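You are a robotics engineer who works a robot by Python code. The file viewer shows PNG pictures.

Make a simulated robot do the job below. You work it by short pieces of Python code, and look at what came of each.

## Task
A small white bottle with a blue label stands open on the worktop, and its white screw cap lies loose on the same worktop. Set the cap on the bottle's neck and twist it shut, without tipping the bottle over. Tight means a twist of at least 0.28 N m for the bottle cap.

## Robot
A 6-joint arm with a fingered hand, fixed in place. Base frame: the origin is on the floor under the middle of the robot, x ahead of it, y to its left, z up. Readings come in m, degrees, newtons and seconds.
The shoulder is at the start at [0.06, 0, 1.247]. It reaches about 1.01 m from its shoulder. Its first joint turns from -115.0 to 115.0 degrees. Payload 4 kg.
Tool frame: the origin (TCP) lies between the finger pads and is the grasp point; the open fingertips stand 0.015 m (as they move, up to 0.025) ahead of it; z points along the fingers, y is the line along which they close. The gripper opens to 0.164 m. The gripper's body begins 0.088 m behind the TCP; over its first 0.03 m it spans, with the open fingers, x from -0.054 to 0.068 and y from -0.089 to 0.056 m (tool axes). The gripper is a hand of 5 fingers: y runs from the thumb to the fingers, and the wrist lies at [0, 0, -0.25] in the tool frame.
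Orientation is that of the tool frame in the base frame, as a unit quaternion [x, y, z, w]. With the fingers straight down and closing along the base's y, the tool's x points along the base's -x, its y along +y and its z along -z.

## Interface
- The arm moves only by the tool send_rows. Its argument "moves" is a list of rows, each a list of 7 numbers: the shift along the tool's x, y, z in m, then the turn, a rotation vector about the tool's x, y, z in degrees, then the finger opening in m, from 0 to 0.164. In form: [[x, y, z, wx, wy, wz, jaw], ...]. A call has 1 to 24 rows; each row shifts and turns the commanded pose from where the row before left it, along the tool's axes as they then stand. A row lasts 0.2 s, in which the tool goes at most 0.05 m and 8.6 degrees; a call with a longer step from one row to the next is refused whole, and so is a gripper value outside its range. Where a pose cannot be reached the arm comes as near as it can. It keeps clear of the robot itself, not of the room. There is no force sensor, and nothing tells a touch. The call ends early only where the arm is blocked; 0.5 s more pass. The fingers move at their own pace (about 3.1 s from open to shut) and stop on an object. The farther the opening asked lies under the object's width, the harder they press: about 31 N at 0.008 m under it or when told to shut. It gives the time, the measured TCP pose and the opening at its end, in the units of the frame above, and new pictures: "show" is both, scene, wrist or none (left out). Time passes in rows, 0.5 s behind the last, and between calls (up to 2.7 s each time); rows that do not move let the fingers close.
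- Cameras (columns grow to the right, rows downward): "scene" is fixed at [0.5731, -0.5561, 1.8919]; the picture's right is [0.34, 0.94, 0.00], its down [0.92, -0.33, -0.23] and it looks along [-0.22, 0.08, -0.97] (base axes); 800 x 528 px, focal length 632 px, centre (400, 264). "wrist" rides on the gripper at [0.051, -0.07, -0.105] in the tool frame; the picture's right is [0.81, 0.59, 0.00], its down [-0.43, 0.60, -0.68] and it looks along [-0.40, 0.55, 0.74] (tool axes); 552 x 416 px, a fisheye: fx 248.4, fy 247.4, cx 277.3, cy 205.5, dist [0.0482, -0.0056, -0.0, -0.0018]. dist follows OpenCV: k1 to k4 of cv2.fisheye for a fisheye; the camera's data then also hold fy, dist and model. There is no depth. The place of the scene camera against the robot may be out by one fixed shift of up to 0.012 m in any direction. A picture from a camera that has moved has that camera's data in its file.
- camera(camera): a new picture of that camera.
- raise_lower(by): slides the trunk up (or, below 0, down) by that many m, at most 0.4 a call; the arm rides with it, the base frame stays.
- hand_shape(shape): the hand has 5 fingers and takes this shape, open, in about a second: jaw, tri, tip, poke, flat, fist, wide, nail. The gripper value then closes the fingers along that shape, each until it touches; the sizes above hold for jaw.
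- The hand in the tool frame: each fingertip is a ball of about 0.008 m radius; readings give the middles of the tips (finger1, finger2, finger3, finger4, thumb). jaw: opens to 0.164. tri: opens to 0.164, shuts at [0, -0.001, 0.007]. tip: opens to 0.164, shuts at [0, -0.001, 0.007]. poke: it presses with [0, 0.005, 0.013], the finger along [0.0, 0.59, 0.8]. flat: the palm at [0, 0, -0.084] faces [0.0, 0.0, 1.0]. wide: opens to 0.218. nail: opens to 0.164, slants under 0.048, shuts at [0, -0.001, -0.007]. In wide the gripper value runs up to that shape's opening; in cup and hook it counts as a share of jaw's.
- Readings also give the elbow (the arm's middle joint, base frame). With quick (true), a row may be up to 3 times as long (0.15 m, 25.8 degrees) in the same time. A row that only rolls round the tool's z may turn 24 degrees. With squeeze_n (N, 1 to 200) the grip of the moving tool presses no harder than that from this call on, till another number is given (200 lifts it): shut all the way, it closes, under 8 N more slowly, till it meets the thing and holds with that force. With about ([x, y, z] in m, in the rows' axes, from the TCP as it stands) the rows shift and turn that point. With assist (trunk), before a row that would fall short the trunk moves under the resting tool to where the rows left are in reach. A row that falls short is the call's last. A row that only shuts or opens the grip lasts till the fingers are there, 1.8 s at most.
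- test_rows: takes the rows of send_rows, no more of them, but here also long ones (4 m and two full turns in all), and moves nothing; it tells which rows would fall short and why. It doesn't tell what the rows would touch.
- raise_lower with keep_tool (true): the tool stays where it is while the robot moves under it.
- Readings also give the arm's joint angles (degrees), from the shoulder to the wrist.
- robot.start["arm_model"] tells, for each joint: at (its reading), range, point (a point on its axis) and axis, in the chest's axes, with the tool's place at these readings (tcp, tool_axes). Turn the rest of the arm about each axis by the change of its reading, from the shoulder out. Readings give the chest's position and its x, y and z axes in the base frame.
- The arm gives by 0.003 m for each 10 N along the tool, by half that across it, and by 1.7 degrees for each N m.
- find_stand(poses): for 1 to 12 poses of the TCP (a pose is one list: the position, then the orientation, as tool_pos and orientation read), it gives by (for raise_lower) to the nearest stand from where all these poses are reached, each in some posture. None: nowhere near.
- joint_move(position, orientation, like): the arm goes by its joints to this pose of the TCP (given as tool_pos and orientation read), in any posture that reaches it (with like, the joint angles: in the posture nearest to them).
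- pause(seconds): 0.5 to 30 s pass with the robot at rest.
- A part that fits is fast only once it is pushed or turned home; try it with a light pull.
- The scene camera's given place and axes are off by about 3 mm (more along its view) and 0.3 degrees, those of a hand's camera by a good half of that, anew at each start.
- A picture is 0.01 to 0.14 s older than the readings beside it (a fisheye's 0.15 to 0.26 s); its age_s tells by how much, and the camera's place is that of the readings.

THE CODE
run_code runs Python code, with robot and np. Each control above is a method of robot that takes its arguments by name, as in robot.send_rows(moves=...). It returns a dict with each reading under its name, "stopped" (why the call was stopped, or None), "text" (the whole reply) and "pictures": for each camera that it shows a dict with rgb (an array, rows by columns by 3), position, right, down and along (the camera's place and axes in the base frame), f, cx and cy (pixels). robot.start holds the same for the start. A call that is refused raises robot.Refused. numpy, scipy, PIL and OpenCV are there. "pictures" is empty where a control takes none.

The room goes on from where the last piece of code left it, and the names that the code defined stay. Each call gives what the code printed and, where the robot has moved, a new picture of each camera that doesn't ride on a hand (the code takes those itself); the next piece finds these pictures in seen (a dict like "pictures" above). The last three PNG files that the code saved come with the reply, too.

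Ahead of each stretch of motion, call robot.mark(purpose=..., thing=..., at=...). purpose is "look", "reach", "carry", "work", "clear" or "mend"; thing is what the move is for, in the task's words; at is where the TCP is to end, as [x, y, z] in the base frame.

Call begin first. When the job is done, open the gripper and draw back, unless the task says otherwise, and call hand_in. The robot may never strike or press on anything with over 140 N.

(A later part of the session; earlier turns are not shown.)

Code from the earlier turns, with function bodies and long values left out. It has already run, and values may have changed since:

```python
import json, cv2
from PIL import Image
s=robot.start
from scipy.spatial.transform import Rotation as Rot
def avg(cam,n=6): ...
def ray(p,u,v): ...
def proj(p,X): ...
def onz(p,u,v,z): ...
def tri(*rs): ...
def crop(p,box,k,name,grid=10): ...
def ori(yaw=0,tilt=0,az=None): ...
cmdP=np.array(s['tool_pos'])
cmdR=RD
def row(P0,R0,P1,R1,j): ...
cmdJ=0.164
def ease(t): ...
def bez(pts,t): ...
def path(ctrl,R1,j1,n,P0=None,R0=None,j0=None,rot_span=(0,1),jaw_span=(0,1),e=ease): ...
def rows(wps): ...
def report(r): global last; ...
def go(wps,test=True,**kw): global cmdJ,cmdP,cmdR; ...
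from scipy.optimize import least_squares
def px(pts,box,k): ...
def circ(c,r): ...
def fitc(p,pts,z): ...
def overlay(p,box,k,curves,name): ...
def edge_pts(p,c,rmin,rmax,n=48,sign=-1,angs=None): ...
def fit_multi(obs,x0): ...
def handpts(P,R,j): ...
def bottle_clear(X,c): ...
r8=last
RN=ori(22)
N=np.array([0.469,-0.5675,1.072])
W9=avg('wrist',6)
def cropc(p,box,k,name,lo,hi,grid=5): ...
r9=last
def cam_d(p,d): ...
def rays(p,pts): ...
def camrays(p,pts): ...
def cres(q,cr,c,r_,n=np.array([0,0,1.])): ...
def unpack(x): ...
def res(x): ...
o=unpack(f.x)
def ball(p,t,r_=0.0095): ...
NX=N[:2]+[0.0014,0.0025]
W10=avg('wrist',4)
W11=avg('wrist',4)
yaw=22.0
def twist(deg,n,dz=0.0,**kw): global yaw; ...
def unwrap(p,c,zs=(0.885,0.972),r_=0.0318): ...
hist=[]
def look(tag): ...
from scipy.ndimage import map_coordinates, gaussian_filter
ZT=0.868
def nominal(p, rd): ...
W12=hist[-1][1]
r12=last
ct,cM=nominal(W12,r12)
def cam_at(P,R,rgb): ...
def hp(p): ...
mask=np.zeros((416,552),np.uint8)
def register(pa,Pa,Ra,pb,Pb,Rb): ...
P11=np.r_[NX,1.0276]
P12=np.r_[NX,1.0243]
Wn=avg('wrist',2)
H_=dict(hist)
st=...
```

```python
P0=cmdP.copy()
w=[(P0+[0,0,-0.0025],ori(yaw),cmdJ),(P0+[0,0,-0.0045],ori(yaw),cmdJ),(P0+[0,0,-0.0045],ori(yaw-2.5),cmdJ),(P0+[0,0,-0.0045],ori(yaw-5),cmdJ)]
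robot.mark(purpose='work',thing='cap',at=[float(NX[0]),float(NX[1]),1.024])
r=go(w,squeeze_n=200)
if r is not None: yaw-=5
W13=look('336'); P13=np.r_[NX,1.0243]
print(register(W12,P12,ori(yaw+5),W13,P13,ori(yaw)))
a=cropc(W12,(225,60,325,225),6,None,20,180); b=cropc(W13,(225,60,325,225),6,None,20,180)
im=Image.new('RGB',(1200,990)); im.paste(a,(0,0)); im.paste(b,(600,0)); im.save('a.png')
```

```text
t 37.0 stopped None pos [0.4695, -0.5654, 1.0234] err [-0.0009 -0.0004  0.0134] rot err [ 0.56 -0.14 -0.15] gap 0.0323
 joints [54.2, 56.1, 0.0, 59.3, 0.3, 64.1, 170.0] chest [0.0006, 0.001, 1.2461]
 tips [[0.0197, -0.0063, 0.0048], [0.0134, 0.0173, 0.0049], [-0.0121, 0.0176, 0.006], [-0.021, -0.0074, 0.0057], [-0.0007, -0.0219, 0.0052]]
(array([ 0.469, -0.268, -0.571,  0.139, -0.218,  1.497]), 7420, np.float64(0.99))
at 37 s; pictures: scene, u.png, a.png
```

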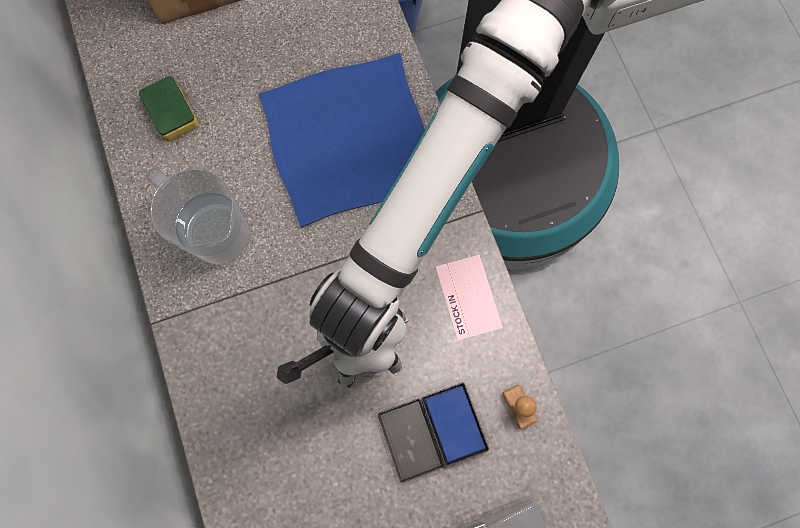

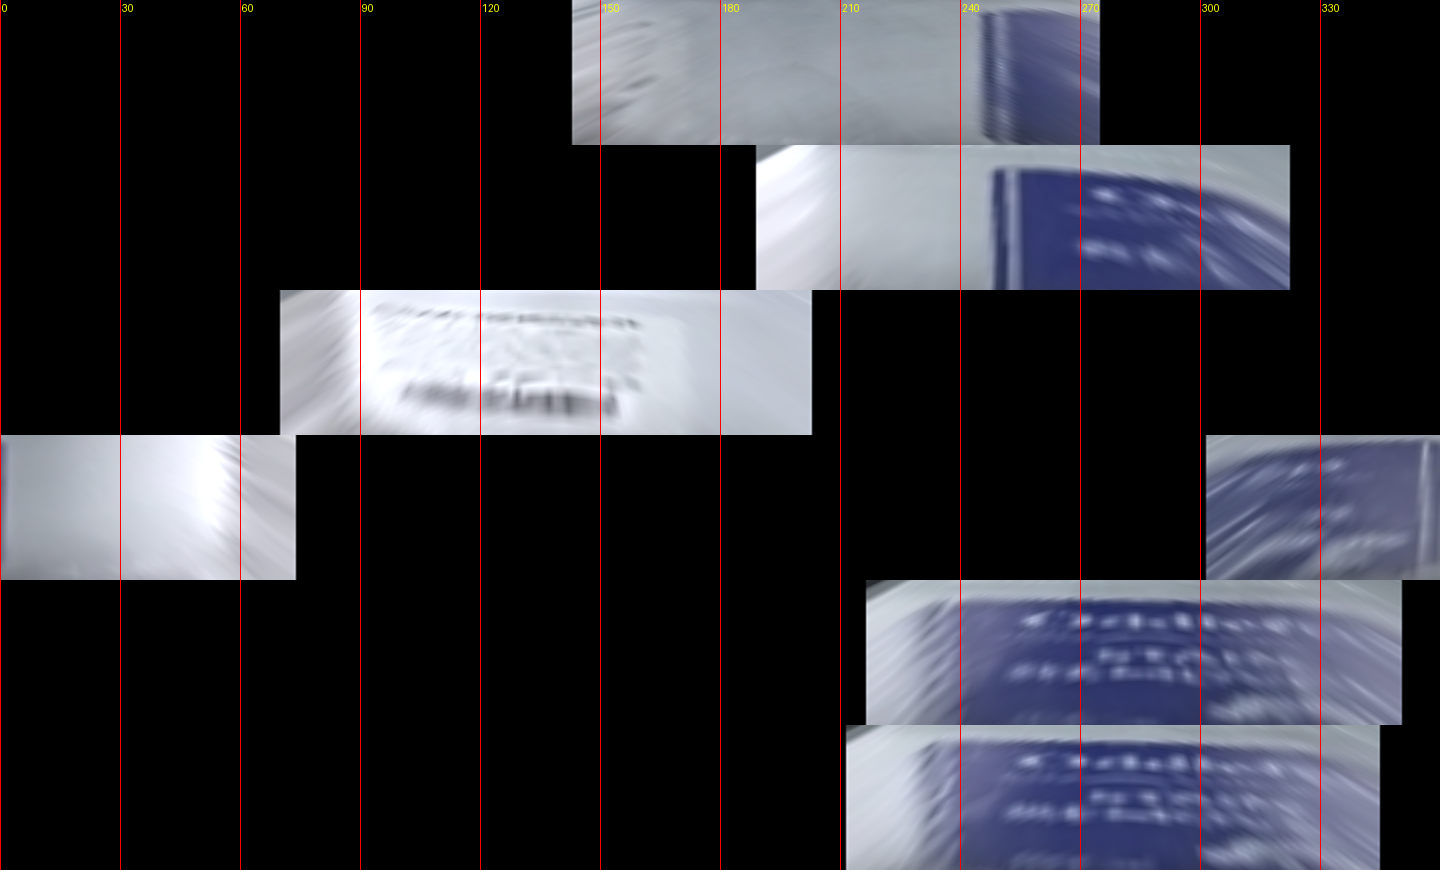

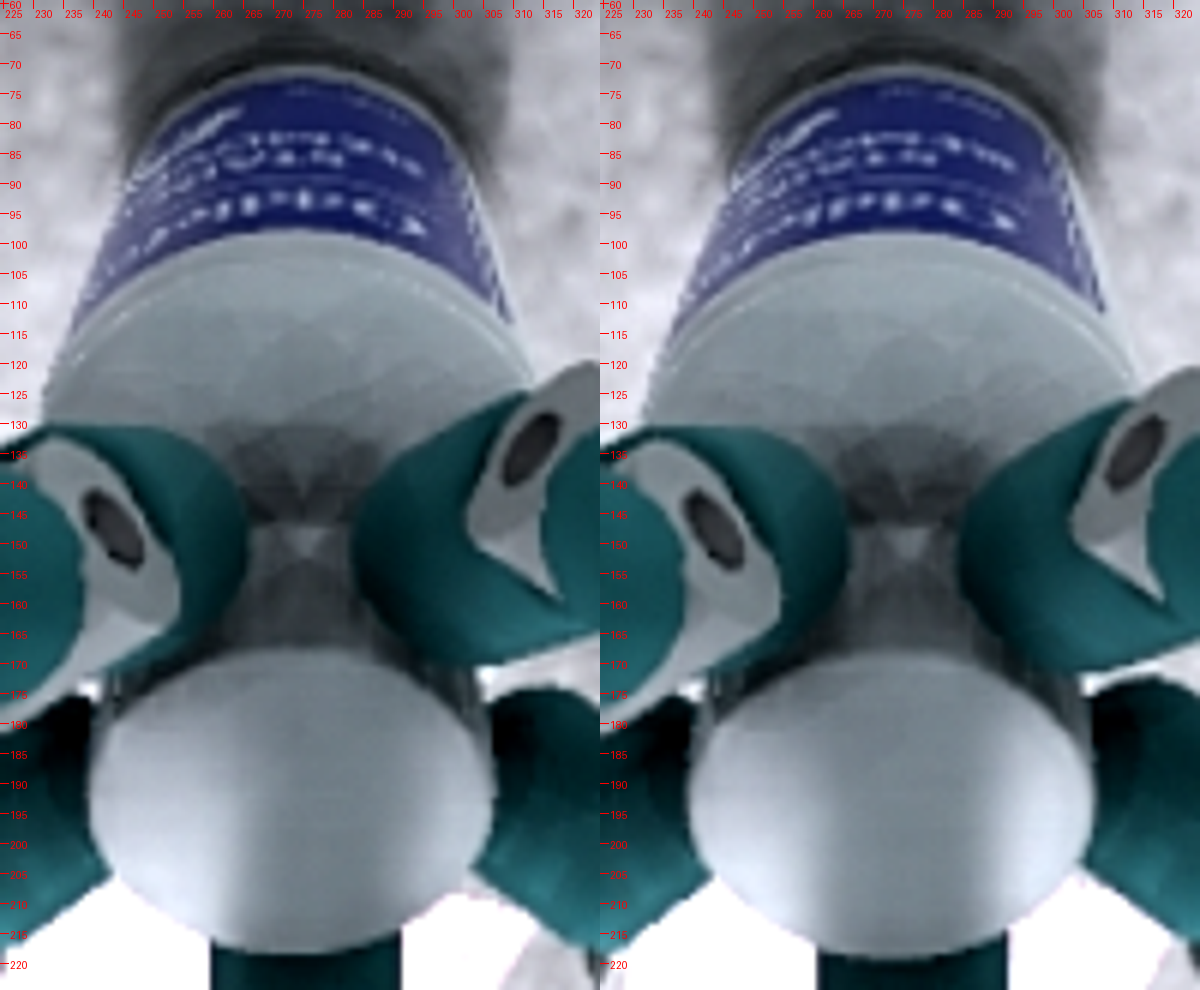

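```python
r=robot.pause(seconds=0.5); report(r)
W14=look('336b')
print('vs W13',register(W13,P13,ori(yaw),W14,P13,ori(yaw)))
print('vs W12',register(W12,P12,ori(yaw+5),W14,P13,ori(yaw)))
print('vs seat',register(W11,P11,ori(22),W14,P13,ori(yaw)))
def label_shift(pa,pb):
    # turn of the label as seen from the hand (deg, + = anticlockwise from above)
    A,B=[unwrap(cam_at(P13,ori(yaw),p['rgb']),NX+[-0.0008,-0.0005],zs=(0.925,0.965)).astype(float).mean(2) for p in (pa,pb)]
    c=int(((234+yaw)%360)*2); sl=np.arange(c-70,c+70)%720
    A=A-gaussian_filter(A,8); B=B-gaussian_filter(B,8); best=[]
    for sft in np.arange(-60,60.1,.25):
        Bs=np.stack([np.interp((sl+sft)%720,np.arange(720),b) for b in B])
        best.append((max(np.corrcoef(A[6:-6][:,sl].ravel(),np.roll(Bs,k,0)[6:-6].ravel())[0,1] for k in range(-4,5)),sft/2))
    return max(best)
print(label_shift(W12,W13),label_shift(W12,W14))
```

```text
t 37.5 stopped None pos [0.4695, -0.5655, 1.0234] err [-0.0009 -0.0005  0.0134] rot err [ 0.45 -0.18 -0.15] gap 0.0323
 joints [54.2, 56.1, 0.0, 59.3, 0.3, 64.2, 170.1] chest [0.0006, 0.001, 1.2462]
 tips [[0.0197, -0.0063, 0.0048], [0.0134, 0.0173, 0.0049], [-0.0121, 0.0176, 0.006], [-0.021, -0.0074, 0.0057], [-0.0007, -0.0219, 0.0052]]
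vs W13 (array([-0.065,  0.094, -0.017, -0.094, -0.191, -2.079]), 8616, np.float64(0.99))
vs W12 (array([ 0.395, -0.191, -0.605,  0.053, -0.41 , -0.586]), 7420, np.float64(0.99))
vs seat (array([-0.707,  0.099, -2.137, -0.205, -0.229,  0.058]), 5637, np.float64(0.96))
(np.float64(0.9253120230258096), np.float64(2.625)) (np.float64(0.9192146973570245), np.float64(4.375))
at 37 s; pictures: scene, u.png, a.png
```

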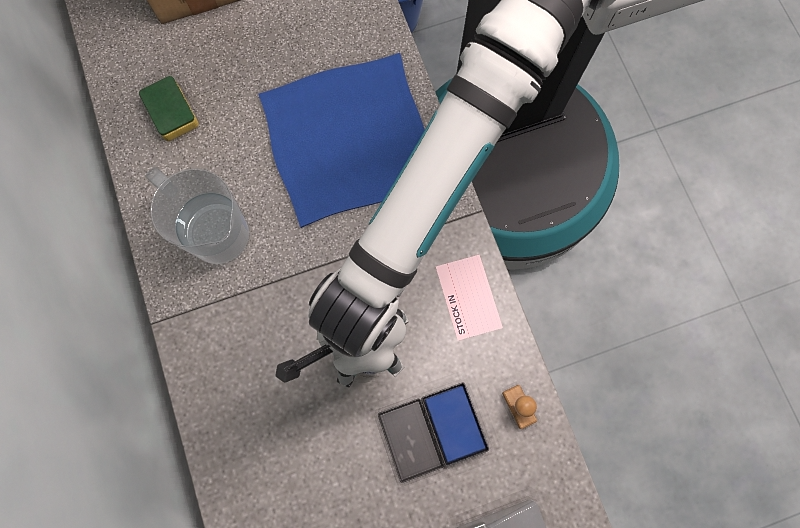

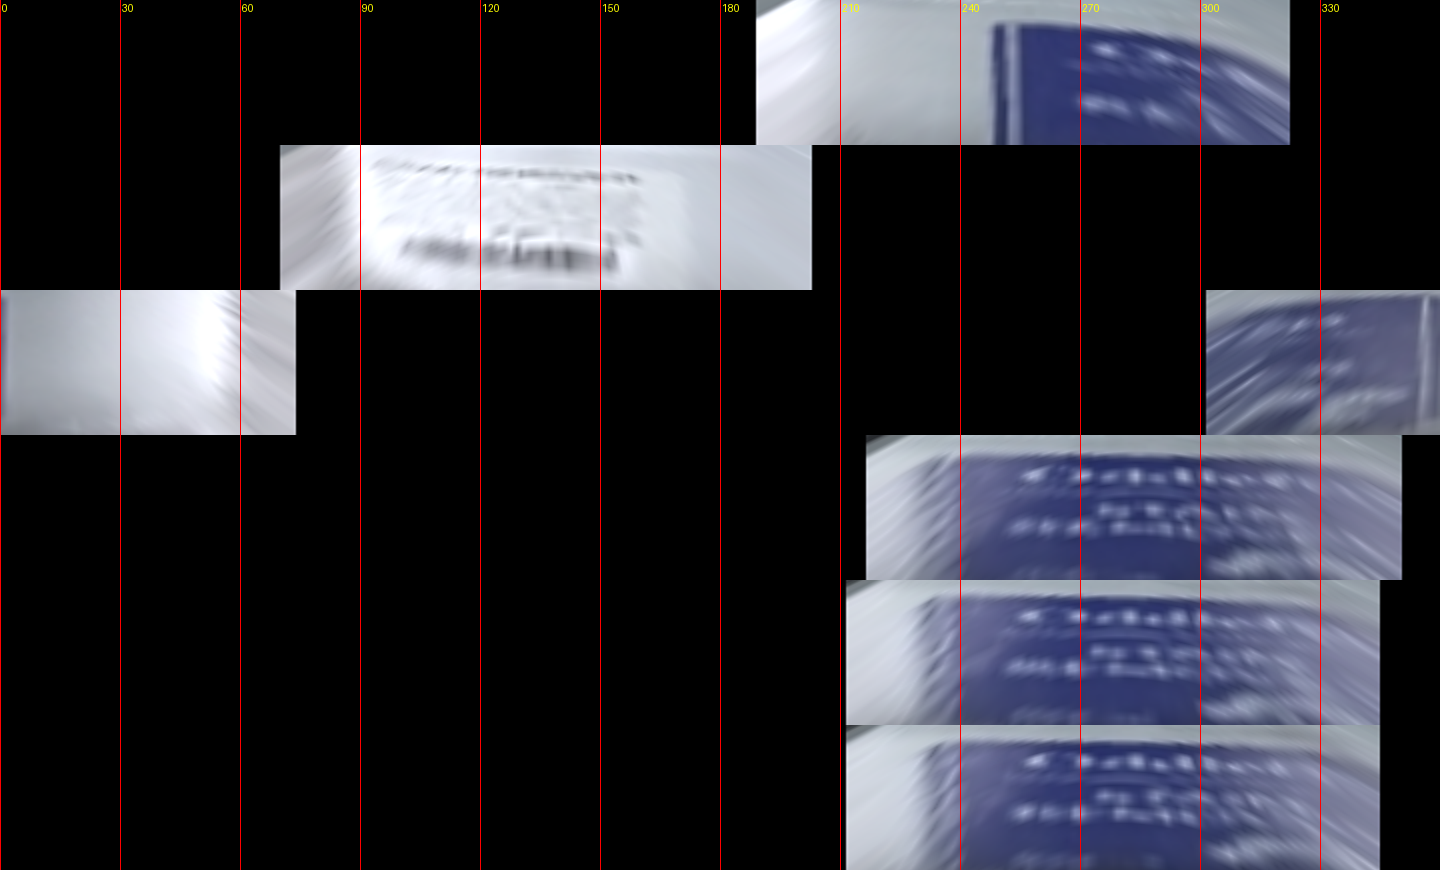

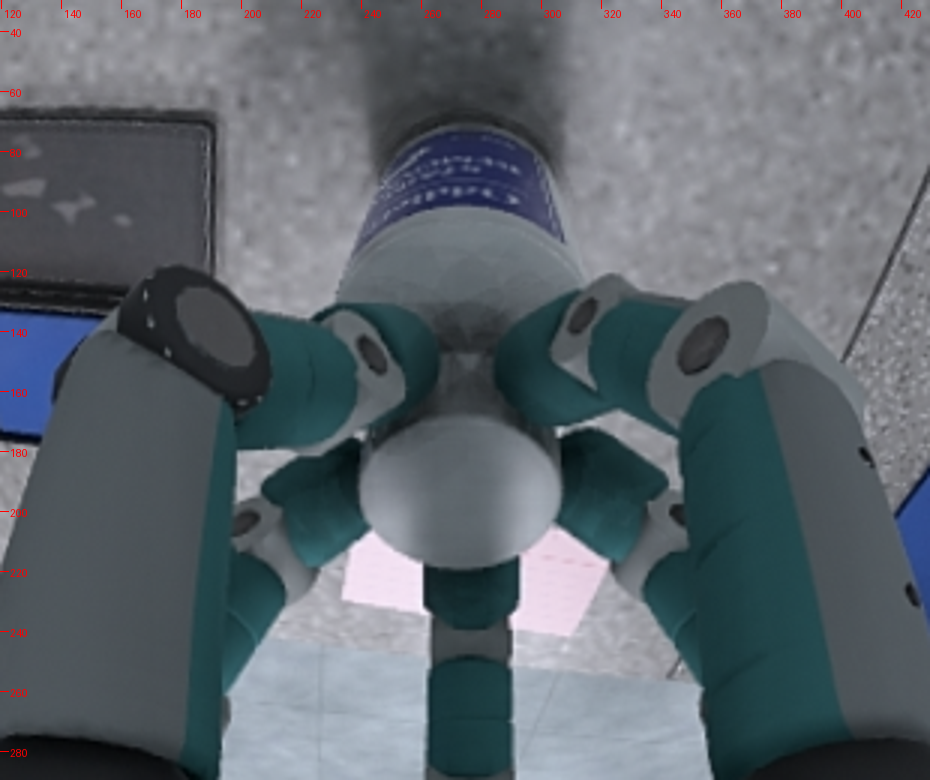

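```python
print(last['text']); print(r9['text']); print(r8['text'])
am=s['arm_model']
def fk(q):
    Rr=Rot.identity(); t=np.zeros(3); J=[]
    for i in range(7):
        ax=np.array(am['axis'][i]); pt=np.array(am['point'][i])
        if np.linalg.norm(ax)<.5: J.append(None); continue
        ax=ax/np.linalg.norm(ax); J.append((Rr.apply(pt)+t,Rr.apply(ax)))
        Ri=Rot.from_rotvec(ax*np.radians(q[i]-am['at'][i])); t=t+Rr.apply(pt-Ri.apply(pt)); Rr=Rr*Ri
    return Rr.apply(am['tcp'])+t,Rr*Rot.from_matrix(np.array(am['tool_axes']).T),J
for rd in (s,r9,r8,last):
    P,R,J=fk(rd['joint angles']); A=np.array(rd['chest axes']).T
    print(P+[0.0012,0,1.2462],A@P+rd['chest position'],rd['tool_pos'],np.degrees(Rot.from_matrix(A).as_rotvec()))
def ik(P,R,q0):
    idx=[0,1,3,4,5,6]
    def rs(x):
        q=np.zeros(7); q[idx]=x; p,r_,_=fk(q); return np.r_[(p-P)*10,(r_*R.inv()).as_rotvec()]
    q=np.zeros(7); q[idx]=least_squares(rs,np.array(q0)[idx]).x; return q
P9f,R9f,_=fk(r9['joint angles'])
qc=ik(P9f+(cmdP-N),cmdR*RN.inv()*R9f,last['joint angles']); print(qc, np.array(last['joint angles'])-qc)
```

```text
clock: 37.5
tool_pos: [0.4695, -0.5655, 1.0234]
orientation: [-0.388, 0.922, -0.003, 0.003]
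finger_gap: 0.0323
shape: jaw
fingertips: [[0.0197, -0.0063, 0.0048], [0.0134, 0.0173, 0.0049], [-0.0121, 0.0176, 0.006], [-0.021, -0.0074, 0.0057], [-0.0007, -0.0219, 0.0052]]
joint angles: [54.2, 56.1, 0.0, 59.3, 0.3, 64.2, 170.1]
elbow: [0.2432, -0.2556, 1.4117]
trunk travel left (down, up): [-0.775, 0.215]
chest position: [0.0006, 0.001, 1.2462]
chest axes: [[1.0, 0.0, -0.0001], [0.0, 1.0, -0.0001], [0.0001, 0.0001, 1.0]]
clock: 24.0
tool_pos: [0.4677, -0.5679, 1.0732]
orientation: [-0.191, 0.982, 0.0, 0.0]
finger_gap: 0.0323
shape: jaw
fingertips: [[0.0197, -0.0063, 0.0048], [0.0139, 0.0175, 0.0061], [-0.0131, 0.018, 0.0065], [-0.021, -0.0074, 0.0057], [-0.0002, -0.022, 0.0067]]
joint angles: [54.3, 52.8, 0.0, 57.6, -0.1, 69.4, -166.3]
elbow: [0.2402, -0.247, 1.4316]
joints allow a turn about the tool's z of: [330.0, 0.0]
trunk travel left (down, up): [-0.775, 0.215]
chest position: [0.0023, -0.0016, 1.2472]
chest axes: [[1.0, 0.0, -0.0012], [0.0, 1.0, 0.0013], [0.0012, -0.0013, 1.0]]
clock: 20.5
tool_pos: [0.3308, -0.4694, 0.8869]
orientation: [-0.131, 0.991, 0.0, 0.002]
finger_gap: 0.0272
shape: jaw
fingertips: [[0.0224, -0.0065, 0.0075], [0.0139, 0.0191, 0.0074], [-0.0141, 0.0203, 0.0077], [-0.023, -0.0075, 0.0083], [-0.0001, -0.0237, 0.0077]]
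joint angles: [60.1, 47.8, 0.0, 99.1, 0.4, 32.9, -165.4]
elbow: [0.2013, -0.2483, 1.4562]
joints allow a turn about the tool's z of: [330.0, 0.0]
trunk travel left (down, up): [-0.775, 0.215]
chest position: [0.0003, -0.0009, 1.2477]
chest axes: [[1.0, 0.0, -0.0004], [0.0, 1.0, 0.0005], [0.0004, -0.0005, 1.0]]
[ 0.5115 -0.0819  1.2356] [ 0.5115 -0.0807  1.2351] [0.5123, -0.0808, 1.234] [-0.0344  0.0573 -0.0115]
[ 0.4672 -0.5676  1.0746] [ 0.4681 -0.569   1.0743] [0.4677, -0.5679, 1.0732] [0.0745 0.0688 0.    ]
[ 0.3313 -0.4697  0.8874] [ 0.3303 -0.4705  0.8885] [0.3308, -0.4694, 0.8869] [0.0286 0.0229 0.    ]
[ 0.4697 -0.5662  1.023 ] [ 0.469  -0.5652  1.023 ] [0.4695, -0.5655, 1.0234] [-0.0057  0.0057  0.    ]
[ 54.1221  56.7672   0.      59.6391  -0.0102  63.3978 170.3475] [ 0.0779 -0.6672  0.     -0.3391  0.3102  0.8022 -0.2475]
at 37 s; pictures: none, as the robot has not moved
```

```python
Z1=1.0232
NX2=np.array([0.4700,-0.5652])
robot.mark(purpose='work',thing='cap',at=[float(NX2[0]),float(NX2[1]),Z1])
w=[(np.r_[NX,1.015],ori(yaw),0.020),(np.r_[NX2,1.0205],ori(yaw),0.020),(np.r_[NX2,Z1],ori(yaw),0.020),(np.r_[NX2,Z1],ori(yaw),0.052)]
r=go(w)
W15=look('open')
print('vs W14',register(W14,P13,ori(yaw),W15,P13,ori(yaw)), label_shift(W14,W15))
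cropc(W15,(215,55,335,235),6,'b.png',20,180)
```

```text
t 39.5 stopped None pos [0.469, -0.5657, 1.0238] err [-0.001  -0.0005  0.0006] rot err [-0.   -0.   -0.04] gap 0.0529
 joints [54.1, 55.7, 0.0, 59.6, 0.0, 64.6, 170.3] chest [0.0021, -0.0013, 1.2469]
 tips [[0.0316, -0.0104, 0.0056], [0.0196, 0.027, 0.007], [-0.0198, 0.0275, 0.0059], [-0.0326, -0.0102, 0.0053], [0.0002, -0.0344, 0.0065]]
vs W14 (array([-0.687,  0.611,  1.386,  0.275,  0.533, -0.002]), 8616, np.float64(0.96)) (np.float64(0.5916107373997664), np.float64(-10.75))
at 40 s; pictures: scene, u.png, a.png, b.png
```

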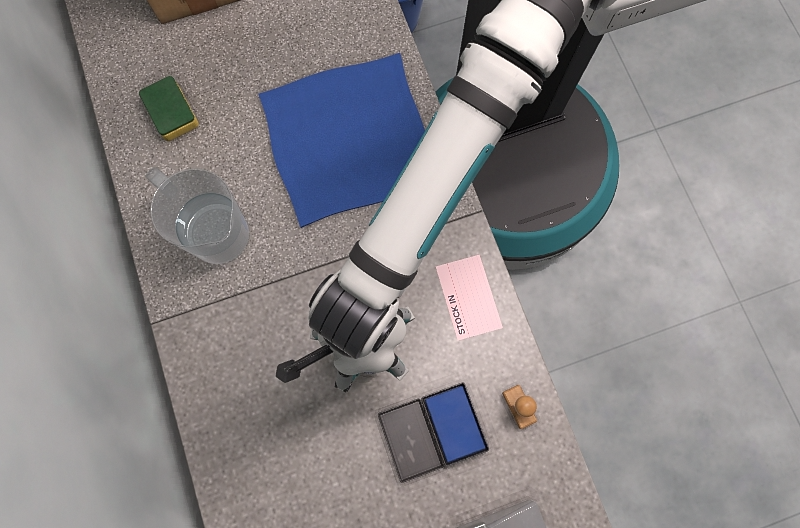

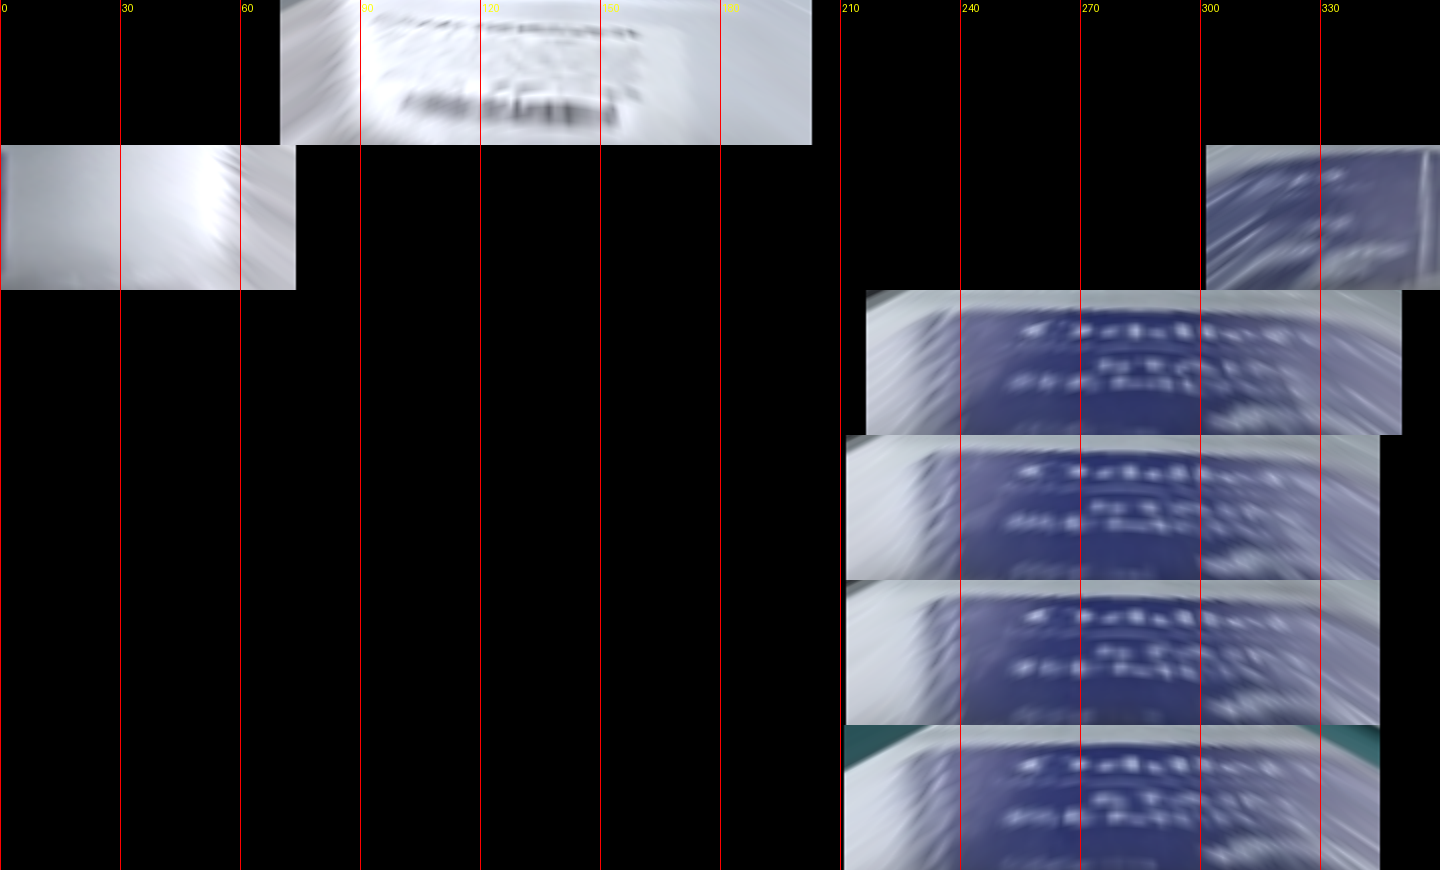

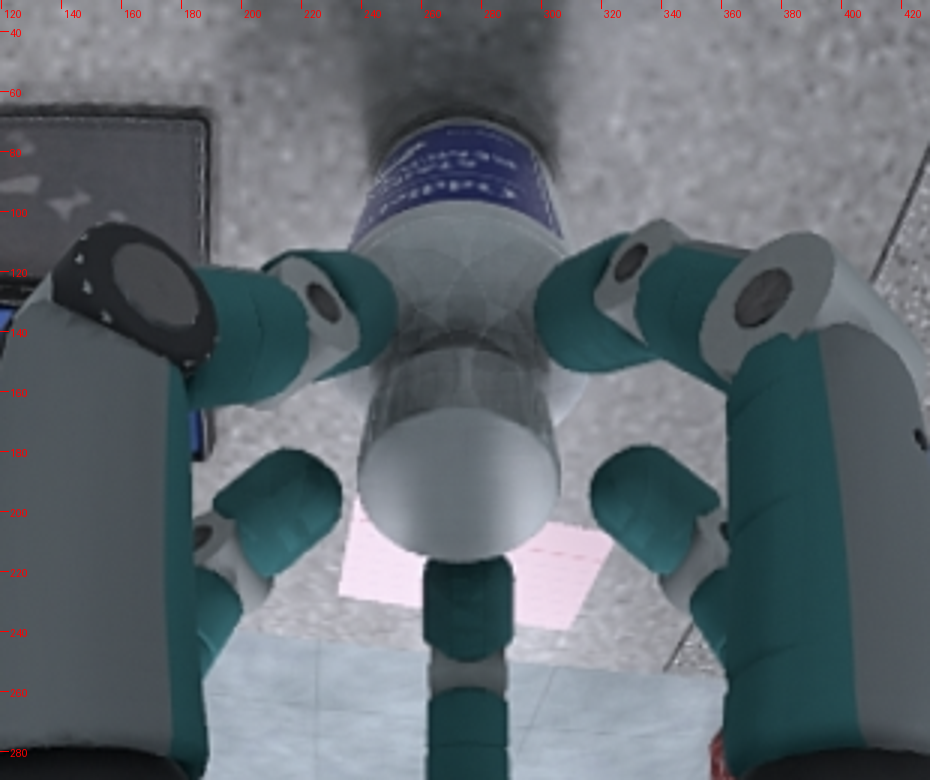

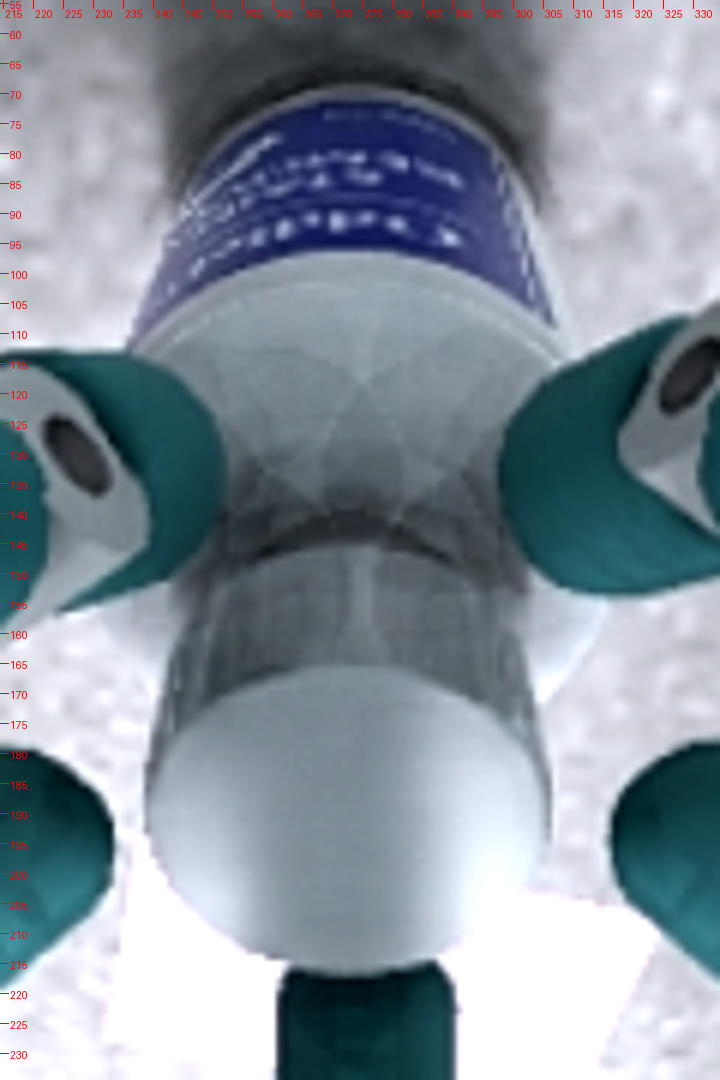

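```python
P0=cmdP.copy()
w=[(P0,ori(yaw+a),0.052) for a in (14,37,60,83,106,120)]
P1=np.r_[NX2,1.0225]
w+=[(P1,ori(yaw+120),0.042),(P1,ori(yaw+120),0.0)]
m=rows(w)
r=go(w)
if r is not None: yaw+=120
W16=look('regrip')
```

```text
t 42.5 stopped None pos [0.4691, -0.5662, 1.0233] err [-0.0009 -0.001   0.0008] rot err [-0.13 -0.1   0.2 ] gap 0.0405
 joints [54.1, 55.8, 0.0, 59.5, -0.2, 64.6, 50.7] chest [0.0023, -0.0016, 1.2468]
 tips [[0.0211, -0.0079, 0.004], [0.0115, 0.0185, 0.0041], [-0.0136, 0.0172, 0.0026], [-0.0209, -0.0059, 0.0032], [0.0004, -0.0233, 0.0028]]
at 43 s; pictures: scene, u.png, a.png
```

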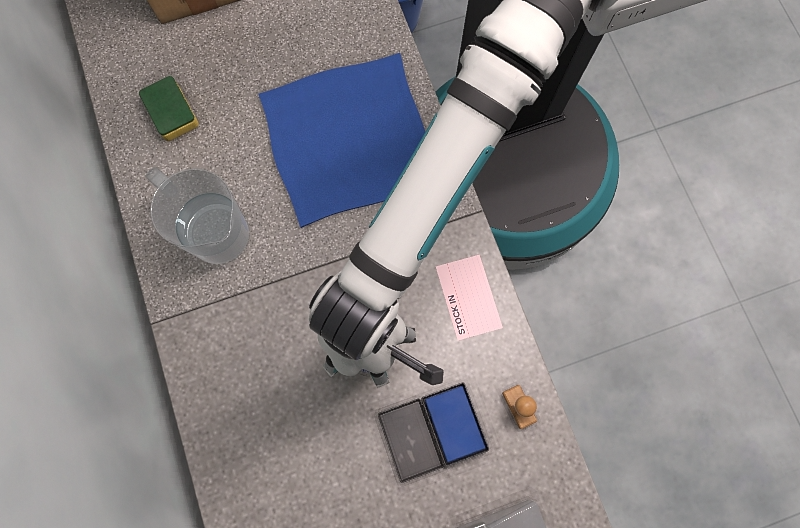

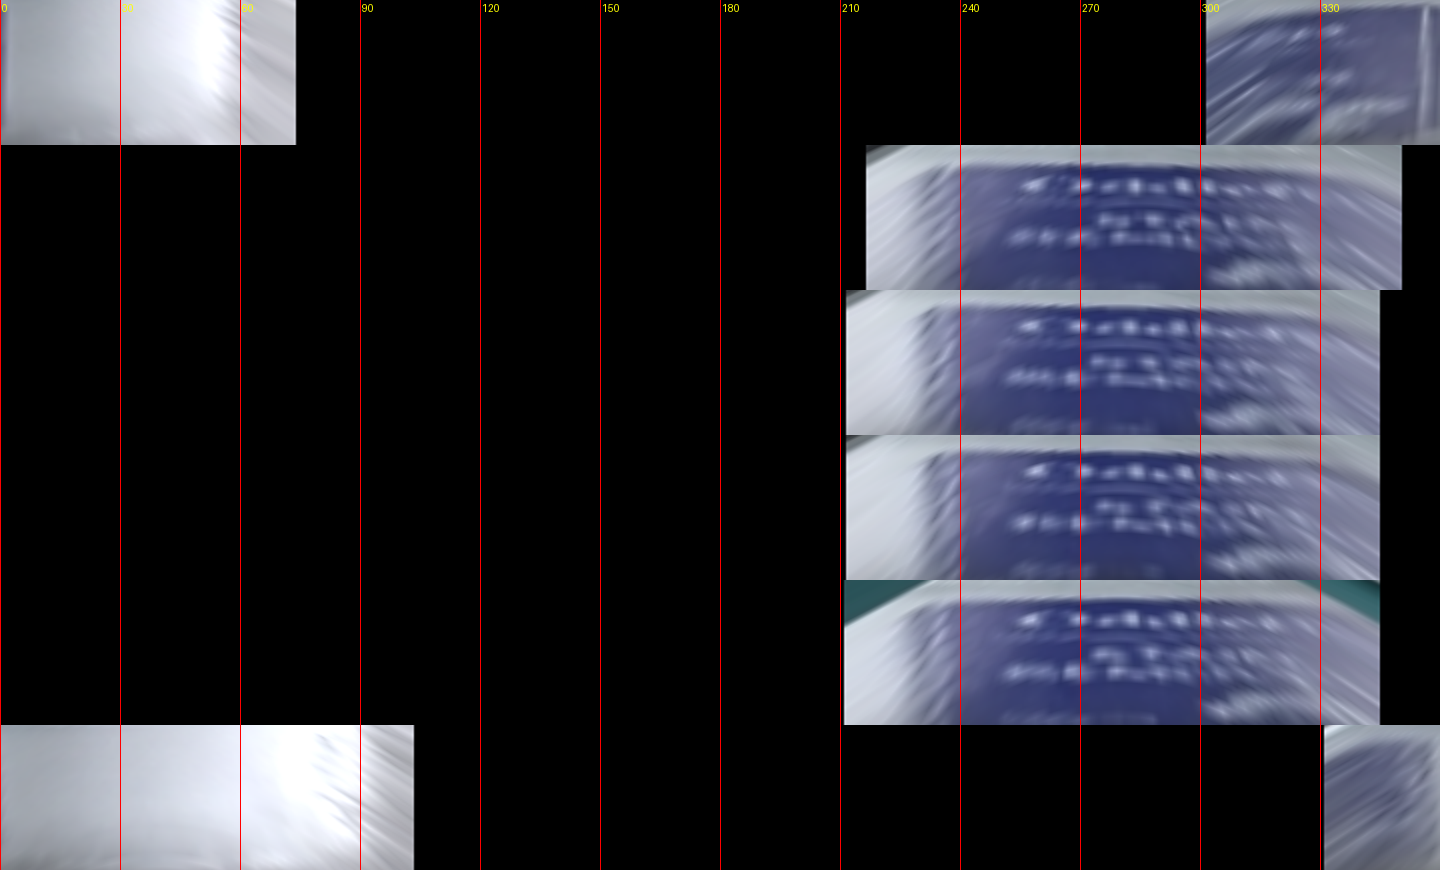

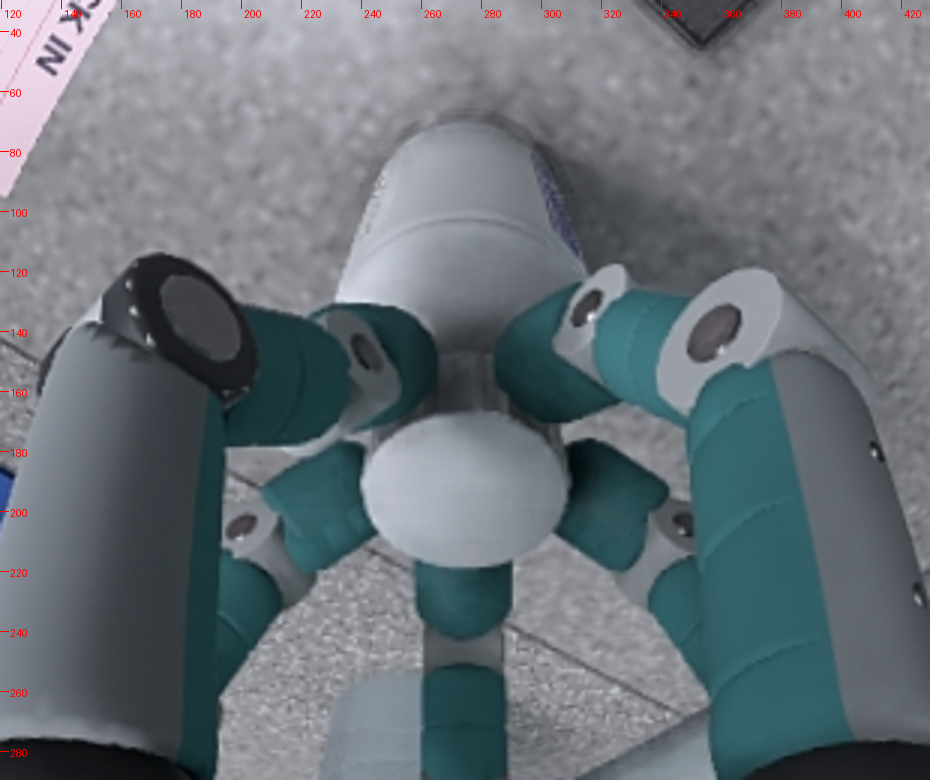

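```python
P0=cmdP.copy()
robot.mark(purpose='work',thing='cap',at=[float(NX2[0]),float(NX2[1]),1.022])
w=[(P0+[0,0,-dz],ori(yaw),0.0) for dz in (0.004,0.009,0.013,0.017)]
P1=w[-1][0]
w+=[(P1,ori(yaw-a),0.0) for a in (6,14,22,30,38,45,50,50)]
r=go(w)
if r is not None: yaw-=50
W17=look('t50')
```

```text
t 45.2 stopped None pos [0.4689, -0.5662, 1.0201] err [-0.0011 -0.001   0.0146] rot err [-0.11  0.47 -0.33] gap 0.0408
 joints [54.1, 56.5, 0.0, 58.9, -0.3, 64.2, 100.2] chest [-0.0006, 0.0005, 1.2474]
 tips [[0.0211, -0.0079, 0.004], [0.0121, 0.0174, 0.0035], [-0.0137, 0.0171, 0.0027], [-0.0209, -0.0059, 0.0032], [0.0004, -0.0233, 0.0028]]
at 45 s; pictures: scene, u.png, a.png
```

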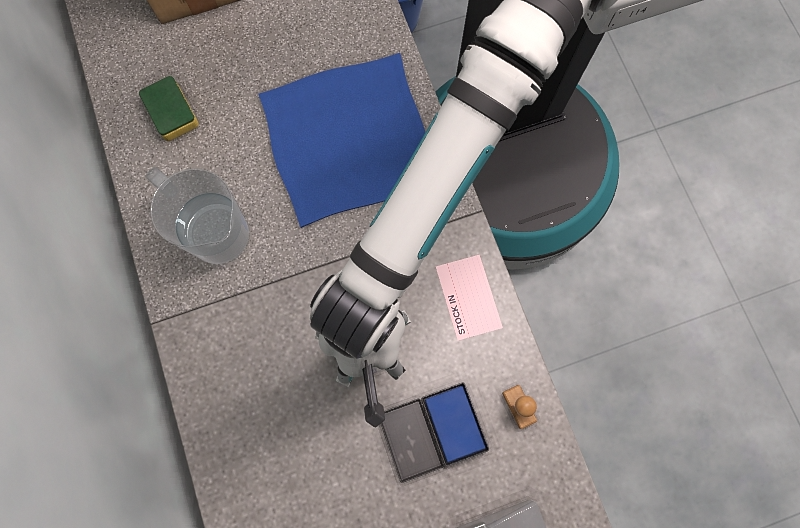

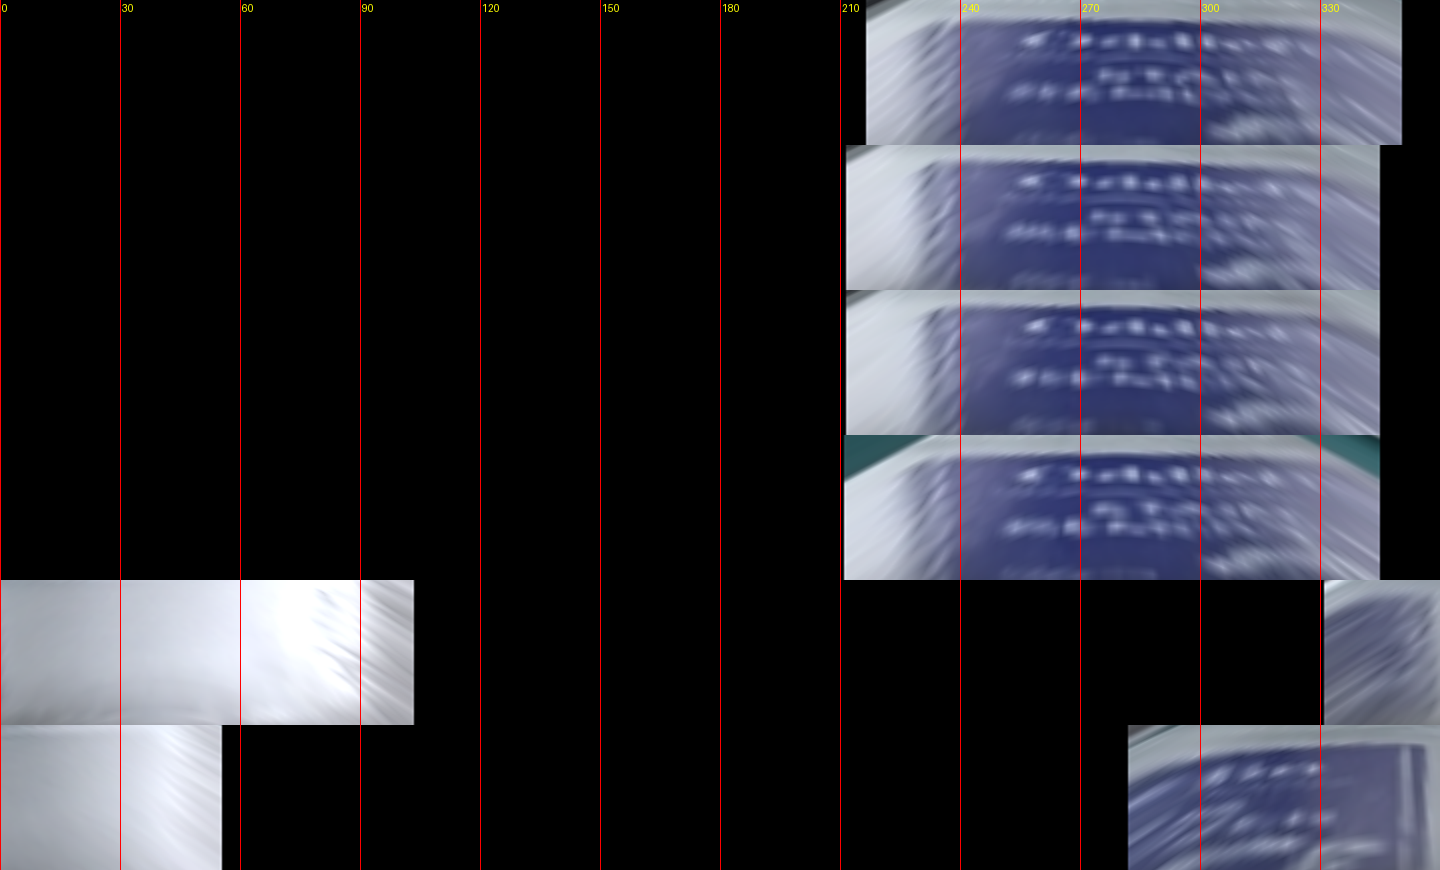

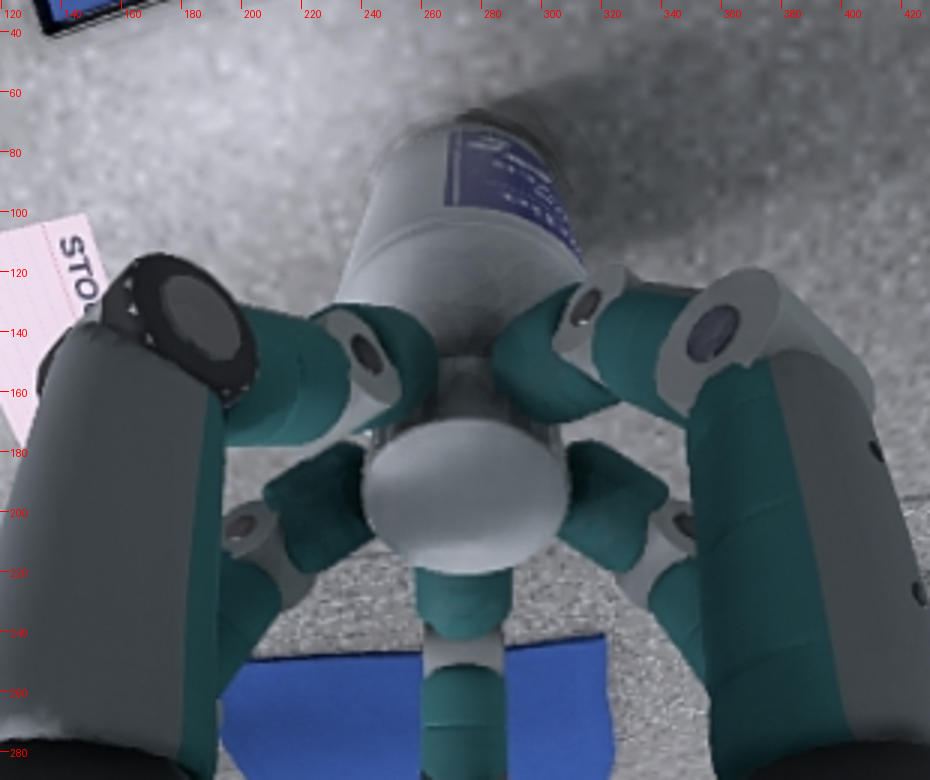

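```python
P0=cmdP.copy(); P1=P0+[0,0,-0.001]
w=[(P0+(P1-P0)*min(1,a/30),ori(yaw-a),0.0) for a in (7,15,23,31,39,47,55,62,67,67)]
r=go(w)
if r is not None: yaw-=67
W18=look('t117')
```

```text
t 47.3 stopped None pos [0.4698, -0.567, 1.0191] err [-0.0002 -0.0018  0.0146] rot err [ 0.52  0.24 -0.17] gap 0.0411
 joints [54.1, 56.5, 0.0, 59.1, -0.2, 63.9, 167.4] chest [-0.0003, 0.0004, 1.2475]
 tips [[0.0211, -0.0079, 0.004], [0.0121, 0.0174, 0.0035], [-0.0137, 0.0171, 0.0027], [-0.0209, -0.0059, 0.0032], [0.0004, -0.0233, 0.0028]]
at 47 s; pictures: scene, u.png, a.png
```

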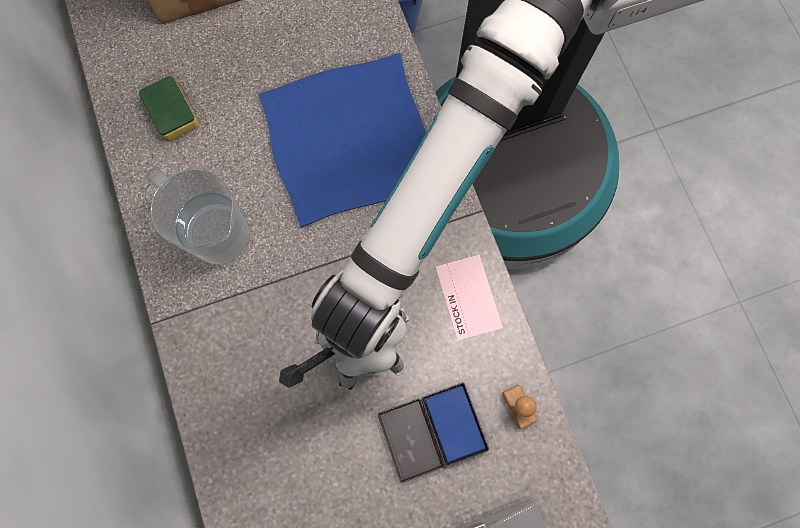

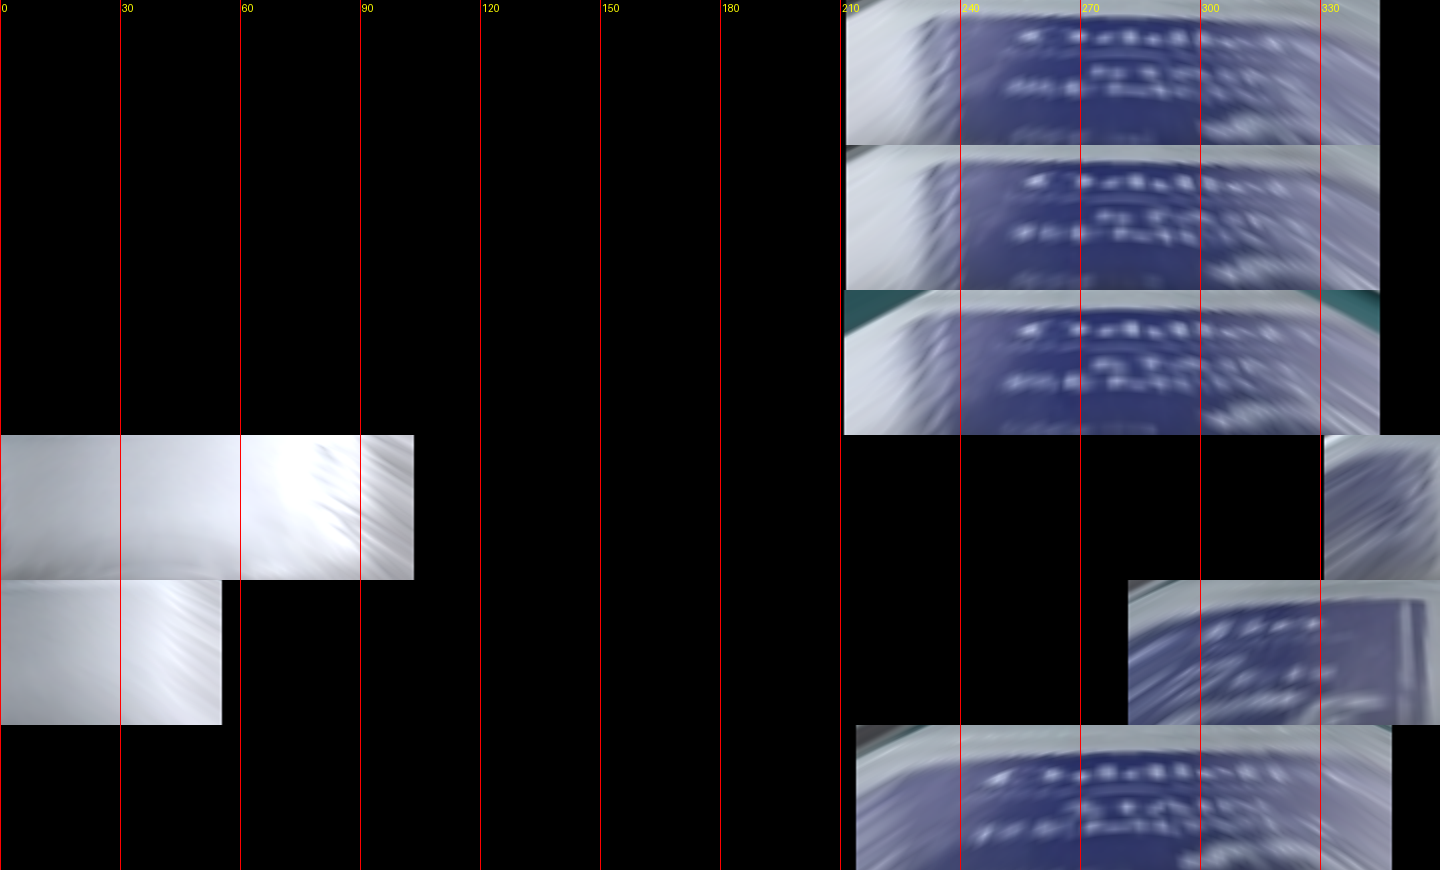

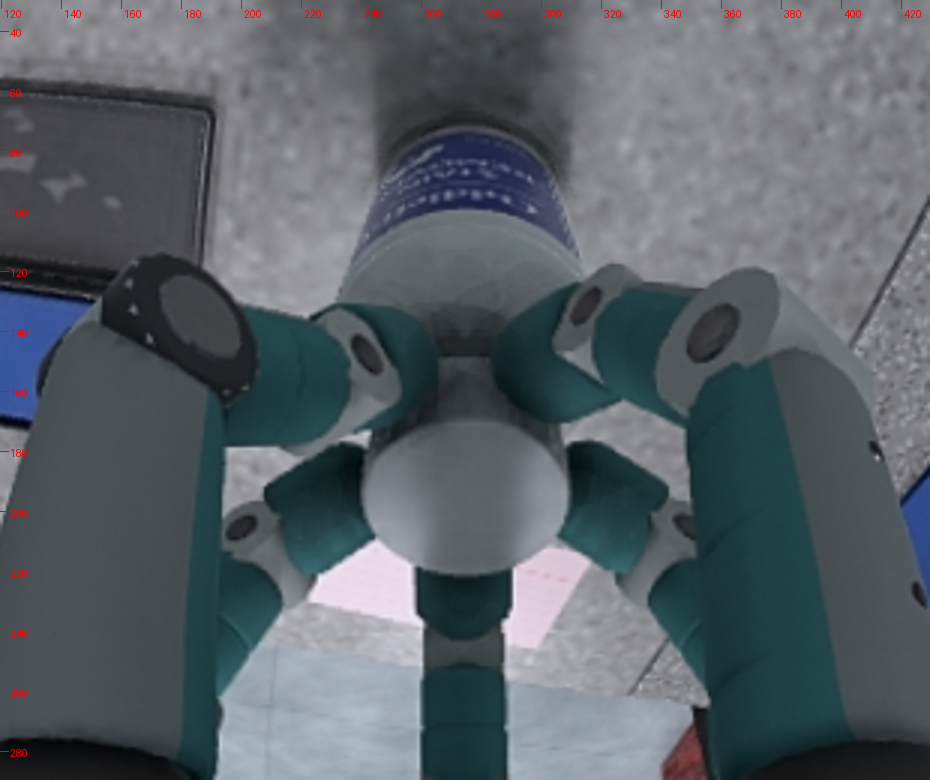

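```python
def vedge(p,u0,v0,v1,sign,ch=None):
    g=p['rgb'].astype(float); g=g.mean(2) if ch is None else g[...,0]
    vs=np.arange(v0,v1,0.05); pr=np.mean([map_coordinates(g,[vs,vs*0+u_],order=3) for u_ in range(u0-3,u0+4)],0)
    from scipy.ndimage import gaussian_filter1d
    return vs[np.argmax(sign*np.gradient(gaussian_filter1d(pr,10)))]
def zon(c,u_,v_,rad):
    # height at which the ray meets the near/far side of a cylinder about the tool axis
    o_,d=ray(c,u_,v_); e=(o_[:2]-NX); L=np.linalg.norm(e); e/=L
    t=(L-rad)/-(d[:2]@e); return o_[2]+t*d[2]
cN=cam_at(np.r_[NX,1.0],ori(0),None)
for nm,p,zt in (('pre',W10,1.0294),('seat',W11,1.0276),('331',W12,1.0243),('336',W14,1.0234),('open',W15,1.0238),('t117',W18,1.0191)):
    vb=vedge(p,273,66,73,+1,0); vl=vedge(p,273,91,103,+1,0); vn=vedge(p,273,162,174,+1); vf=vedge(p,274,211,226,-1)
    zl=zon(cN,273,vl,0.0318); zn_=zon(cN,273,vn,0.0178); zf=zon(cN,274,vf,-0.0178)
    print(nm,round(vb,1),round(vl,1),round(vn,1),round(vf,1),'cap top in tool',round(zn_-1,4),round(zf-1,4),'abs',round((zn_+zf)/2-1+zt,4),'cap-label',round((zn_+zf)/2-zl,4))
a=cropc(W15,(225,60,325,225),6,None,20,180); b=cropc(W18,(225,60,325,225),6,None,20,180)
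im=Image.new('RGB',(1200,990)); im.paste(a,(0,0)); im.paste(b,(600,0)); im.save('a.png')
```

```text
pre 68.4 94.8 167.2 217.4 cap top in tool 0.0036 0.003 abs 1.0327 cap-label 0.0716
seat 68.7 95.5 167.1 217.6 cap top in tool 0.0035 0.0032 abs 1.0309 cap-label 0.07
331 70.3 97.6 167.8 218.6 cap top in tool 0.0041 0.004 abs 1.0283 cap-label 0.0659
336 70.5 98.2 168.0 219.4 cap top in tool 0.0043 0.0046 abs 1.0279 cap-label 0.065
open 68.5 96.2 165.5 217.2 cap top in tool 0.0021 0.0029 abs 1.0263 cap-label 0.0675
t117 71.3 99.3 170.0 221.3 cap top in tool 0.006 0.0062 abs 1.0252 cap-label 0.0643
at 47 s; pictures: a.png
```

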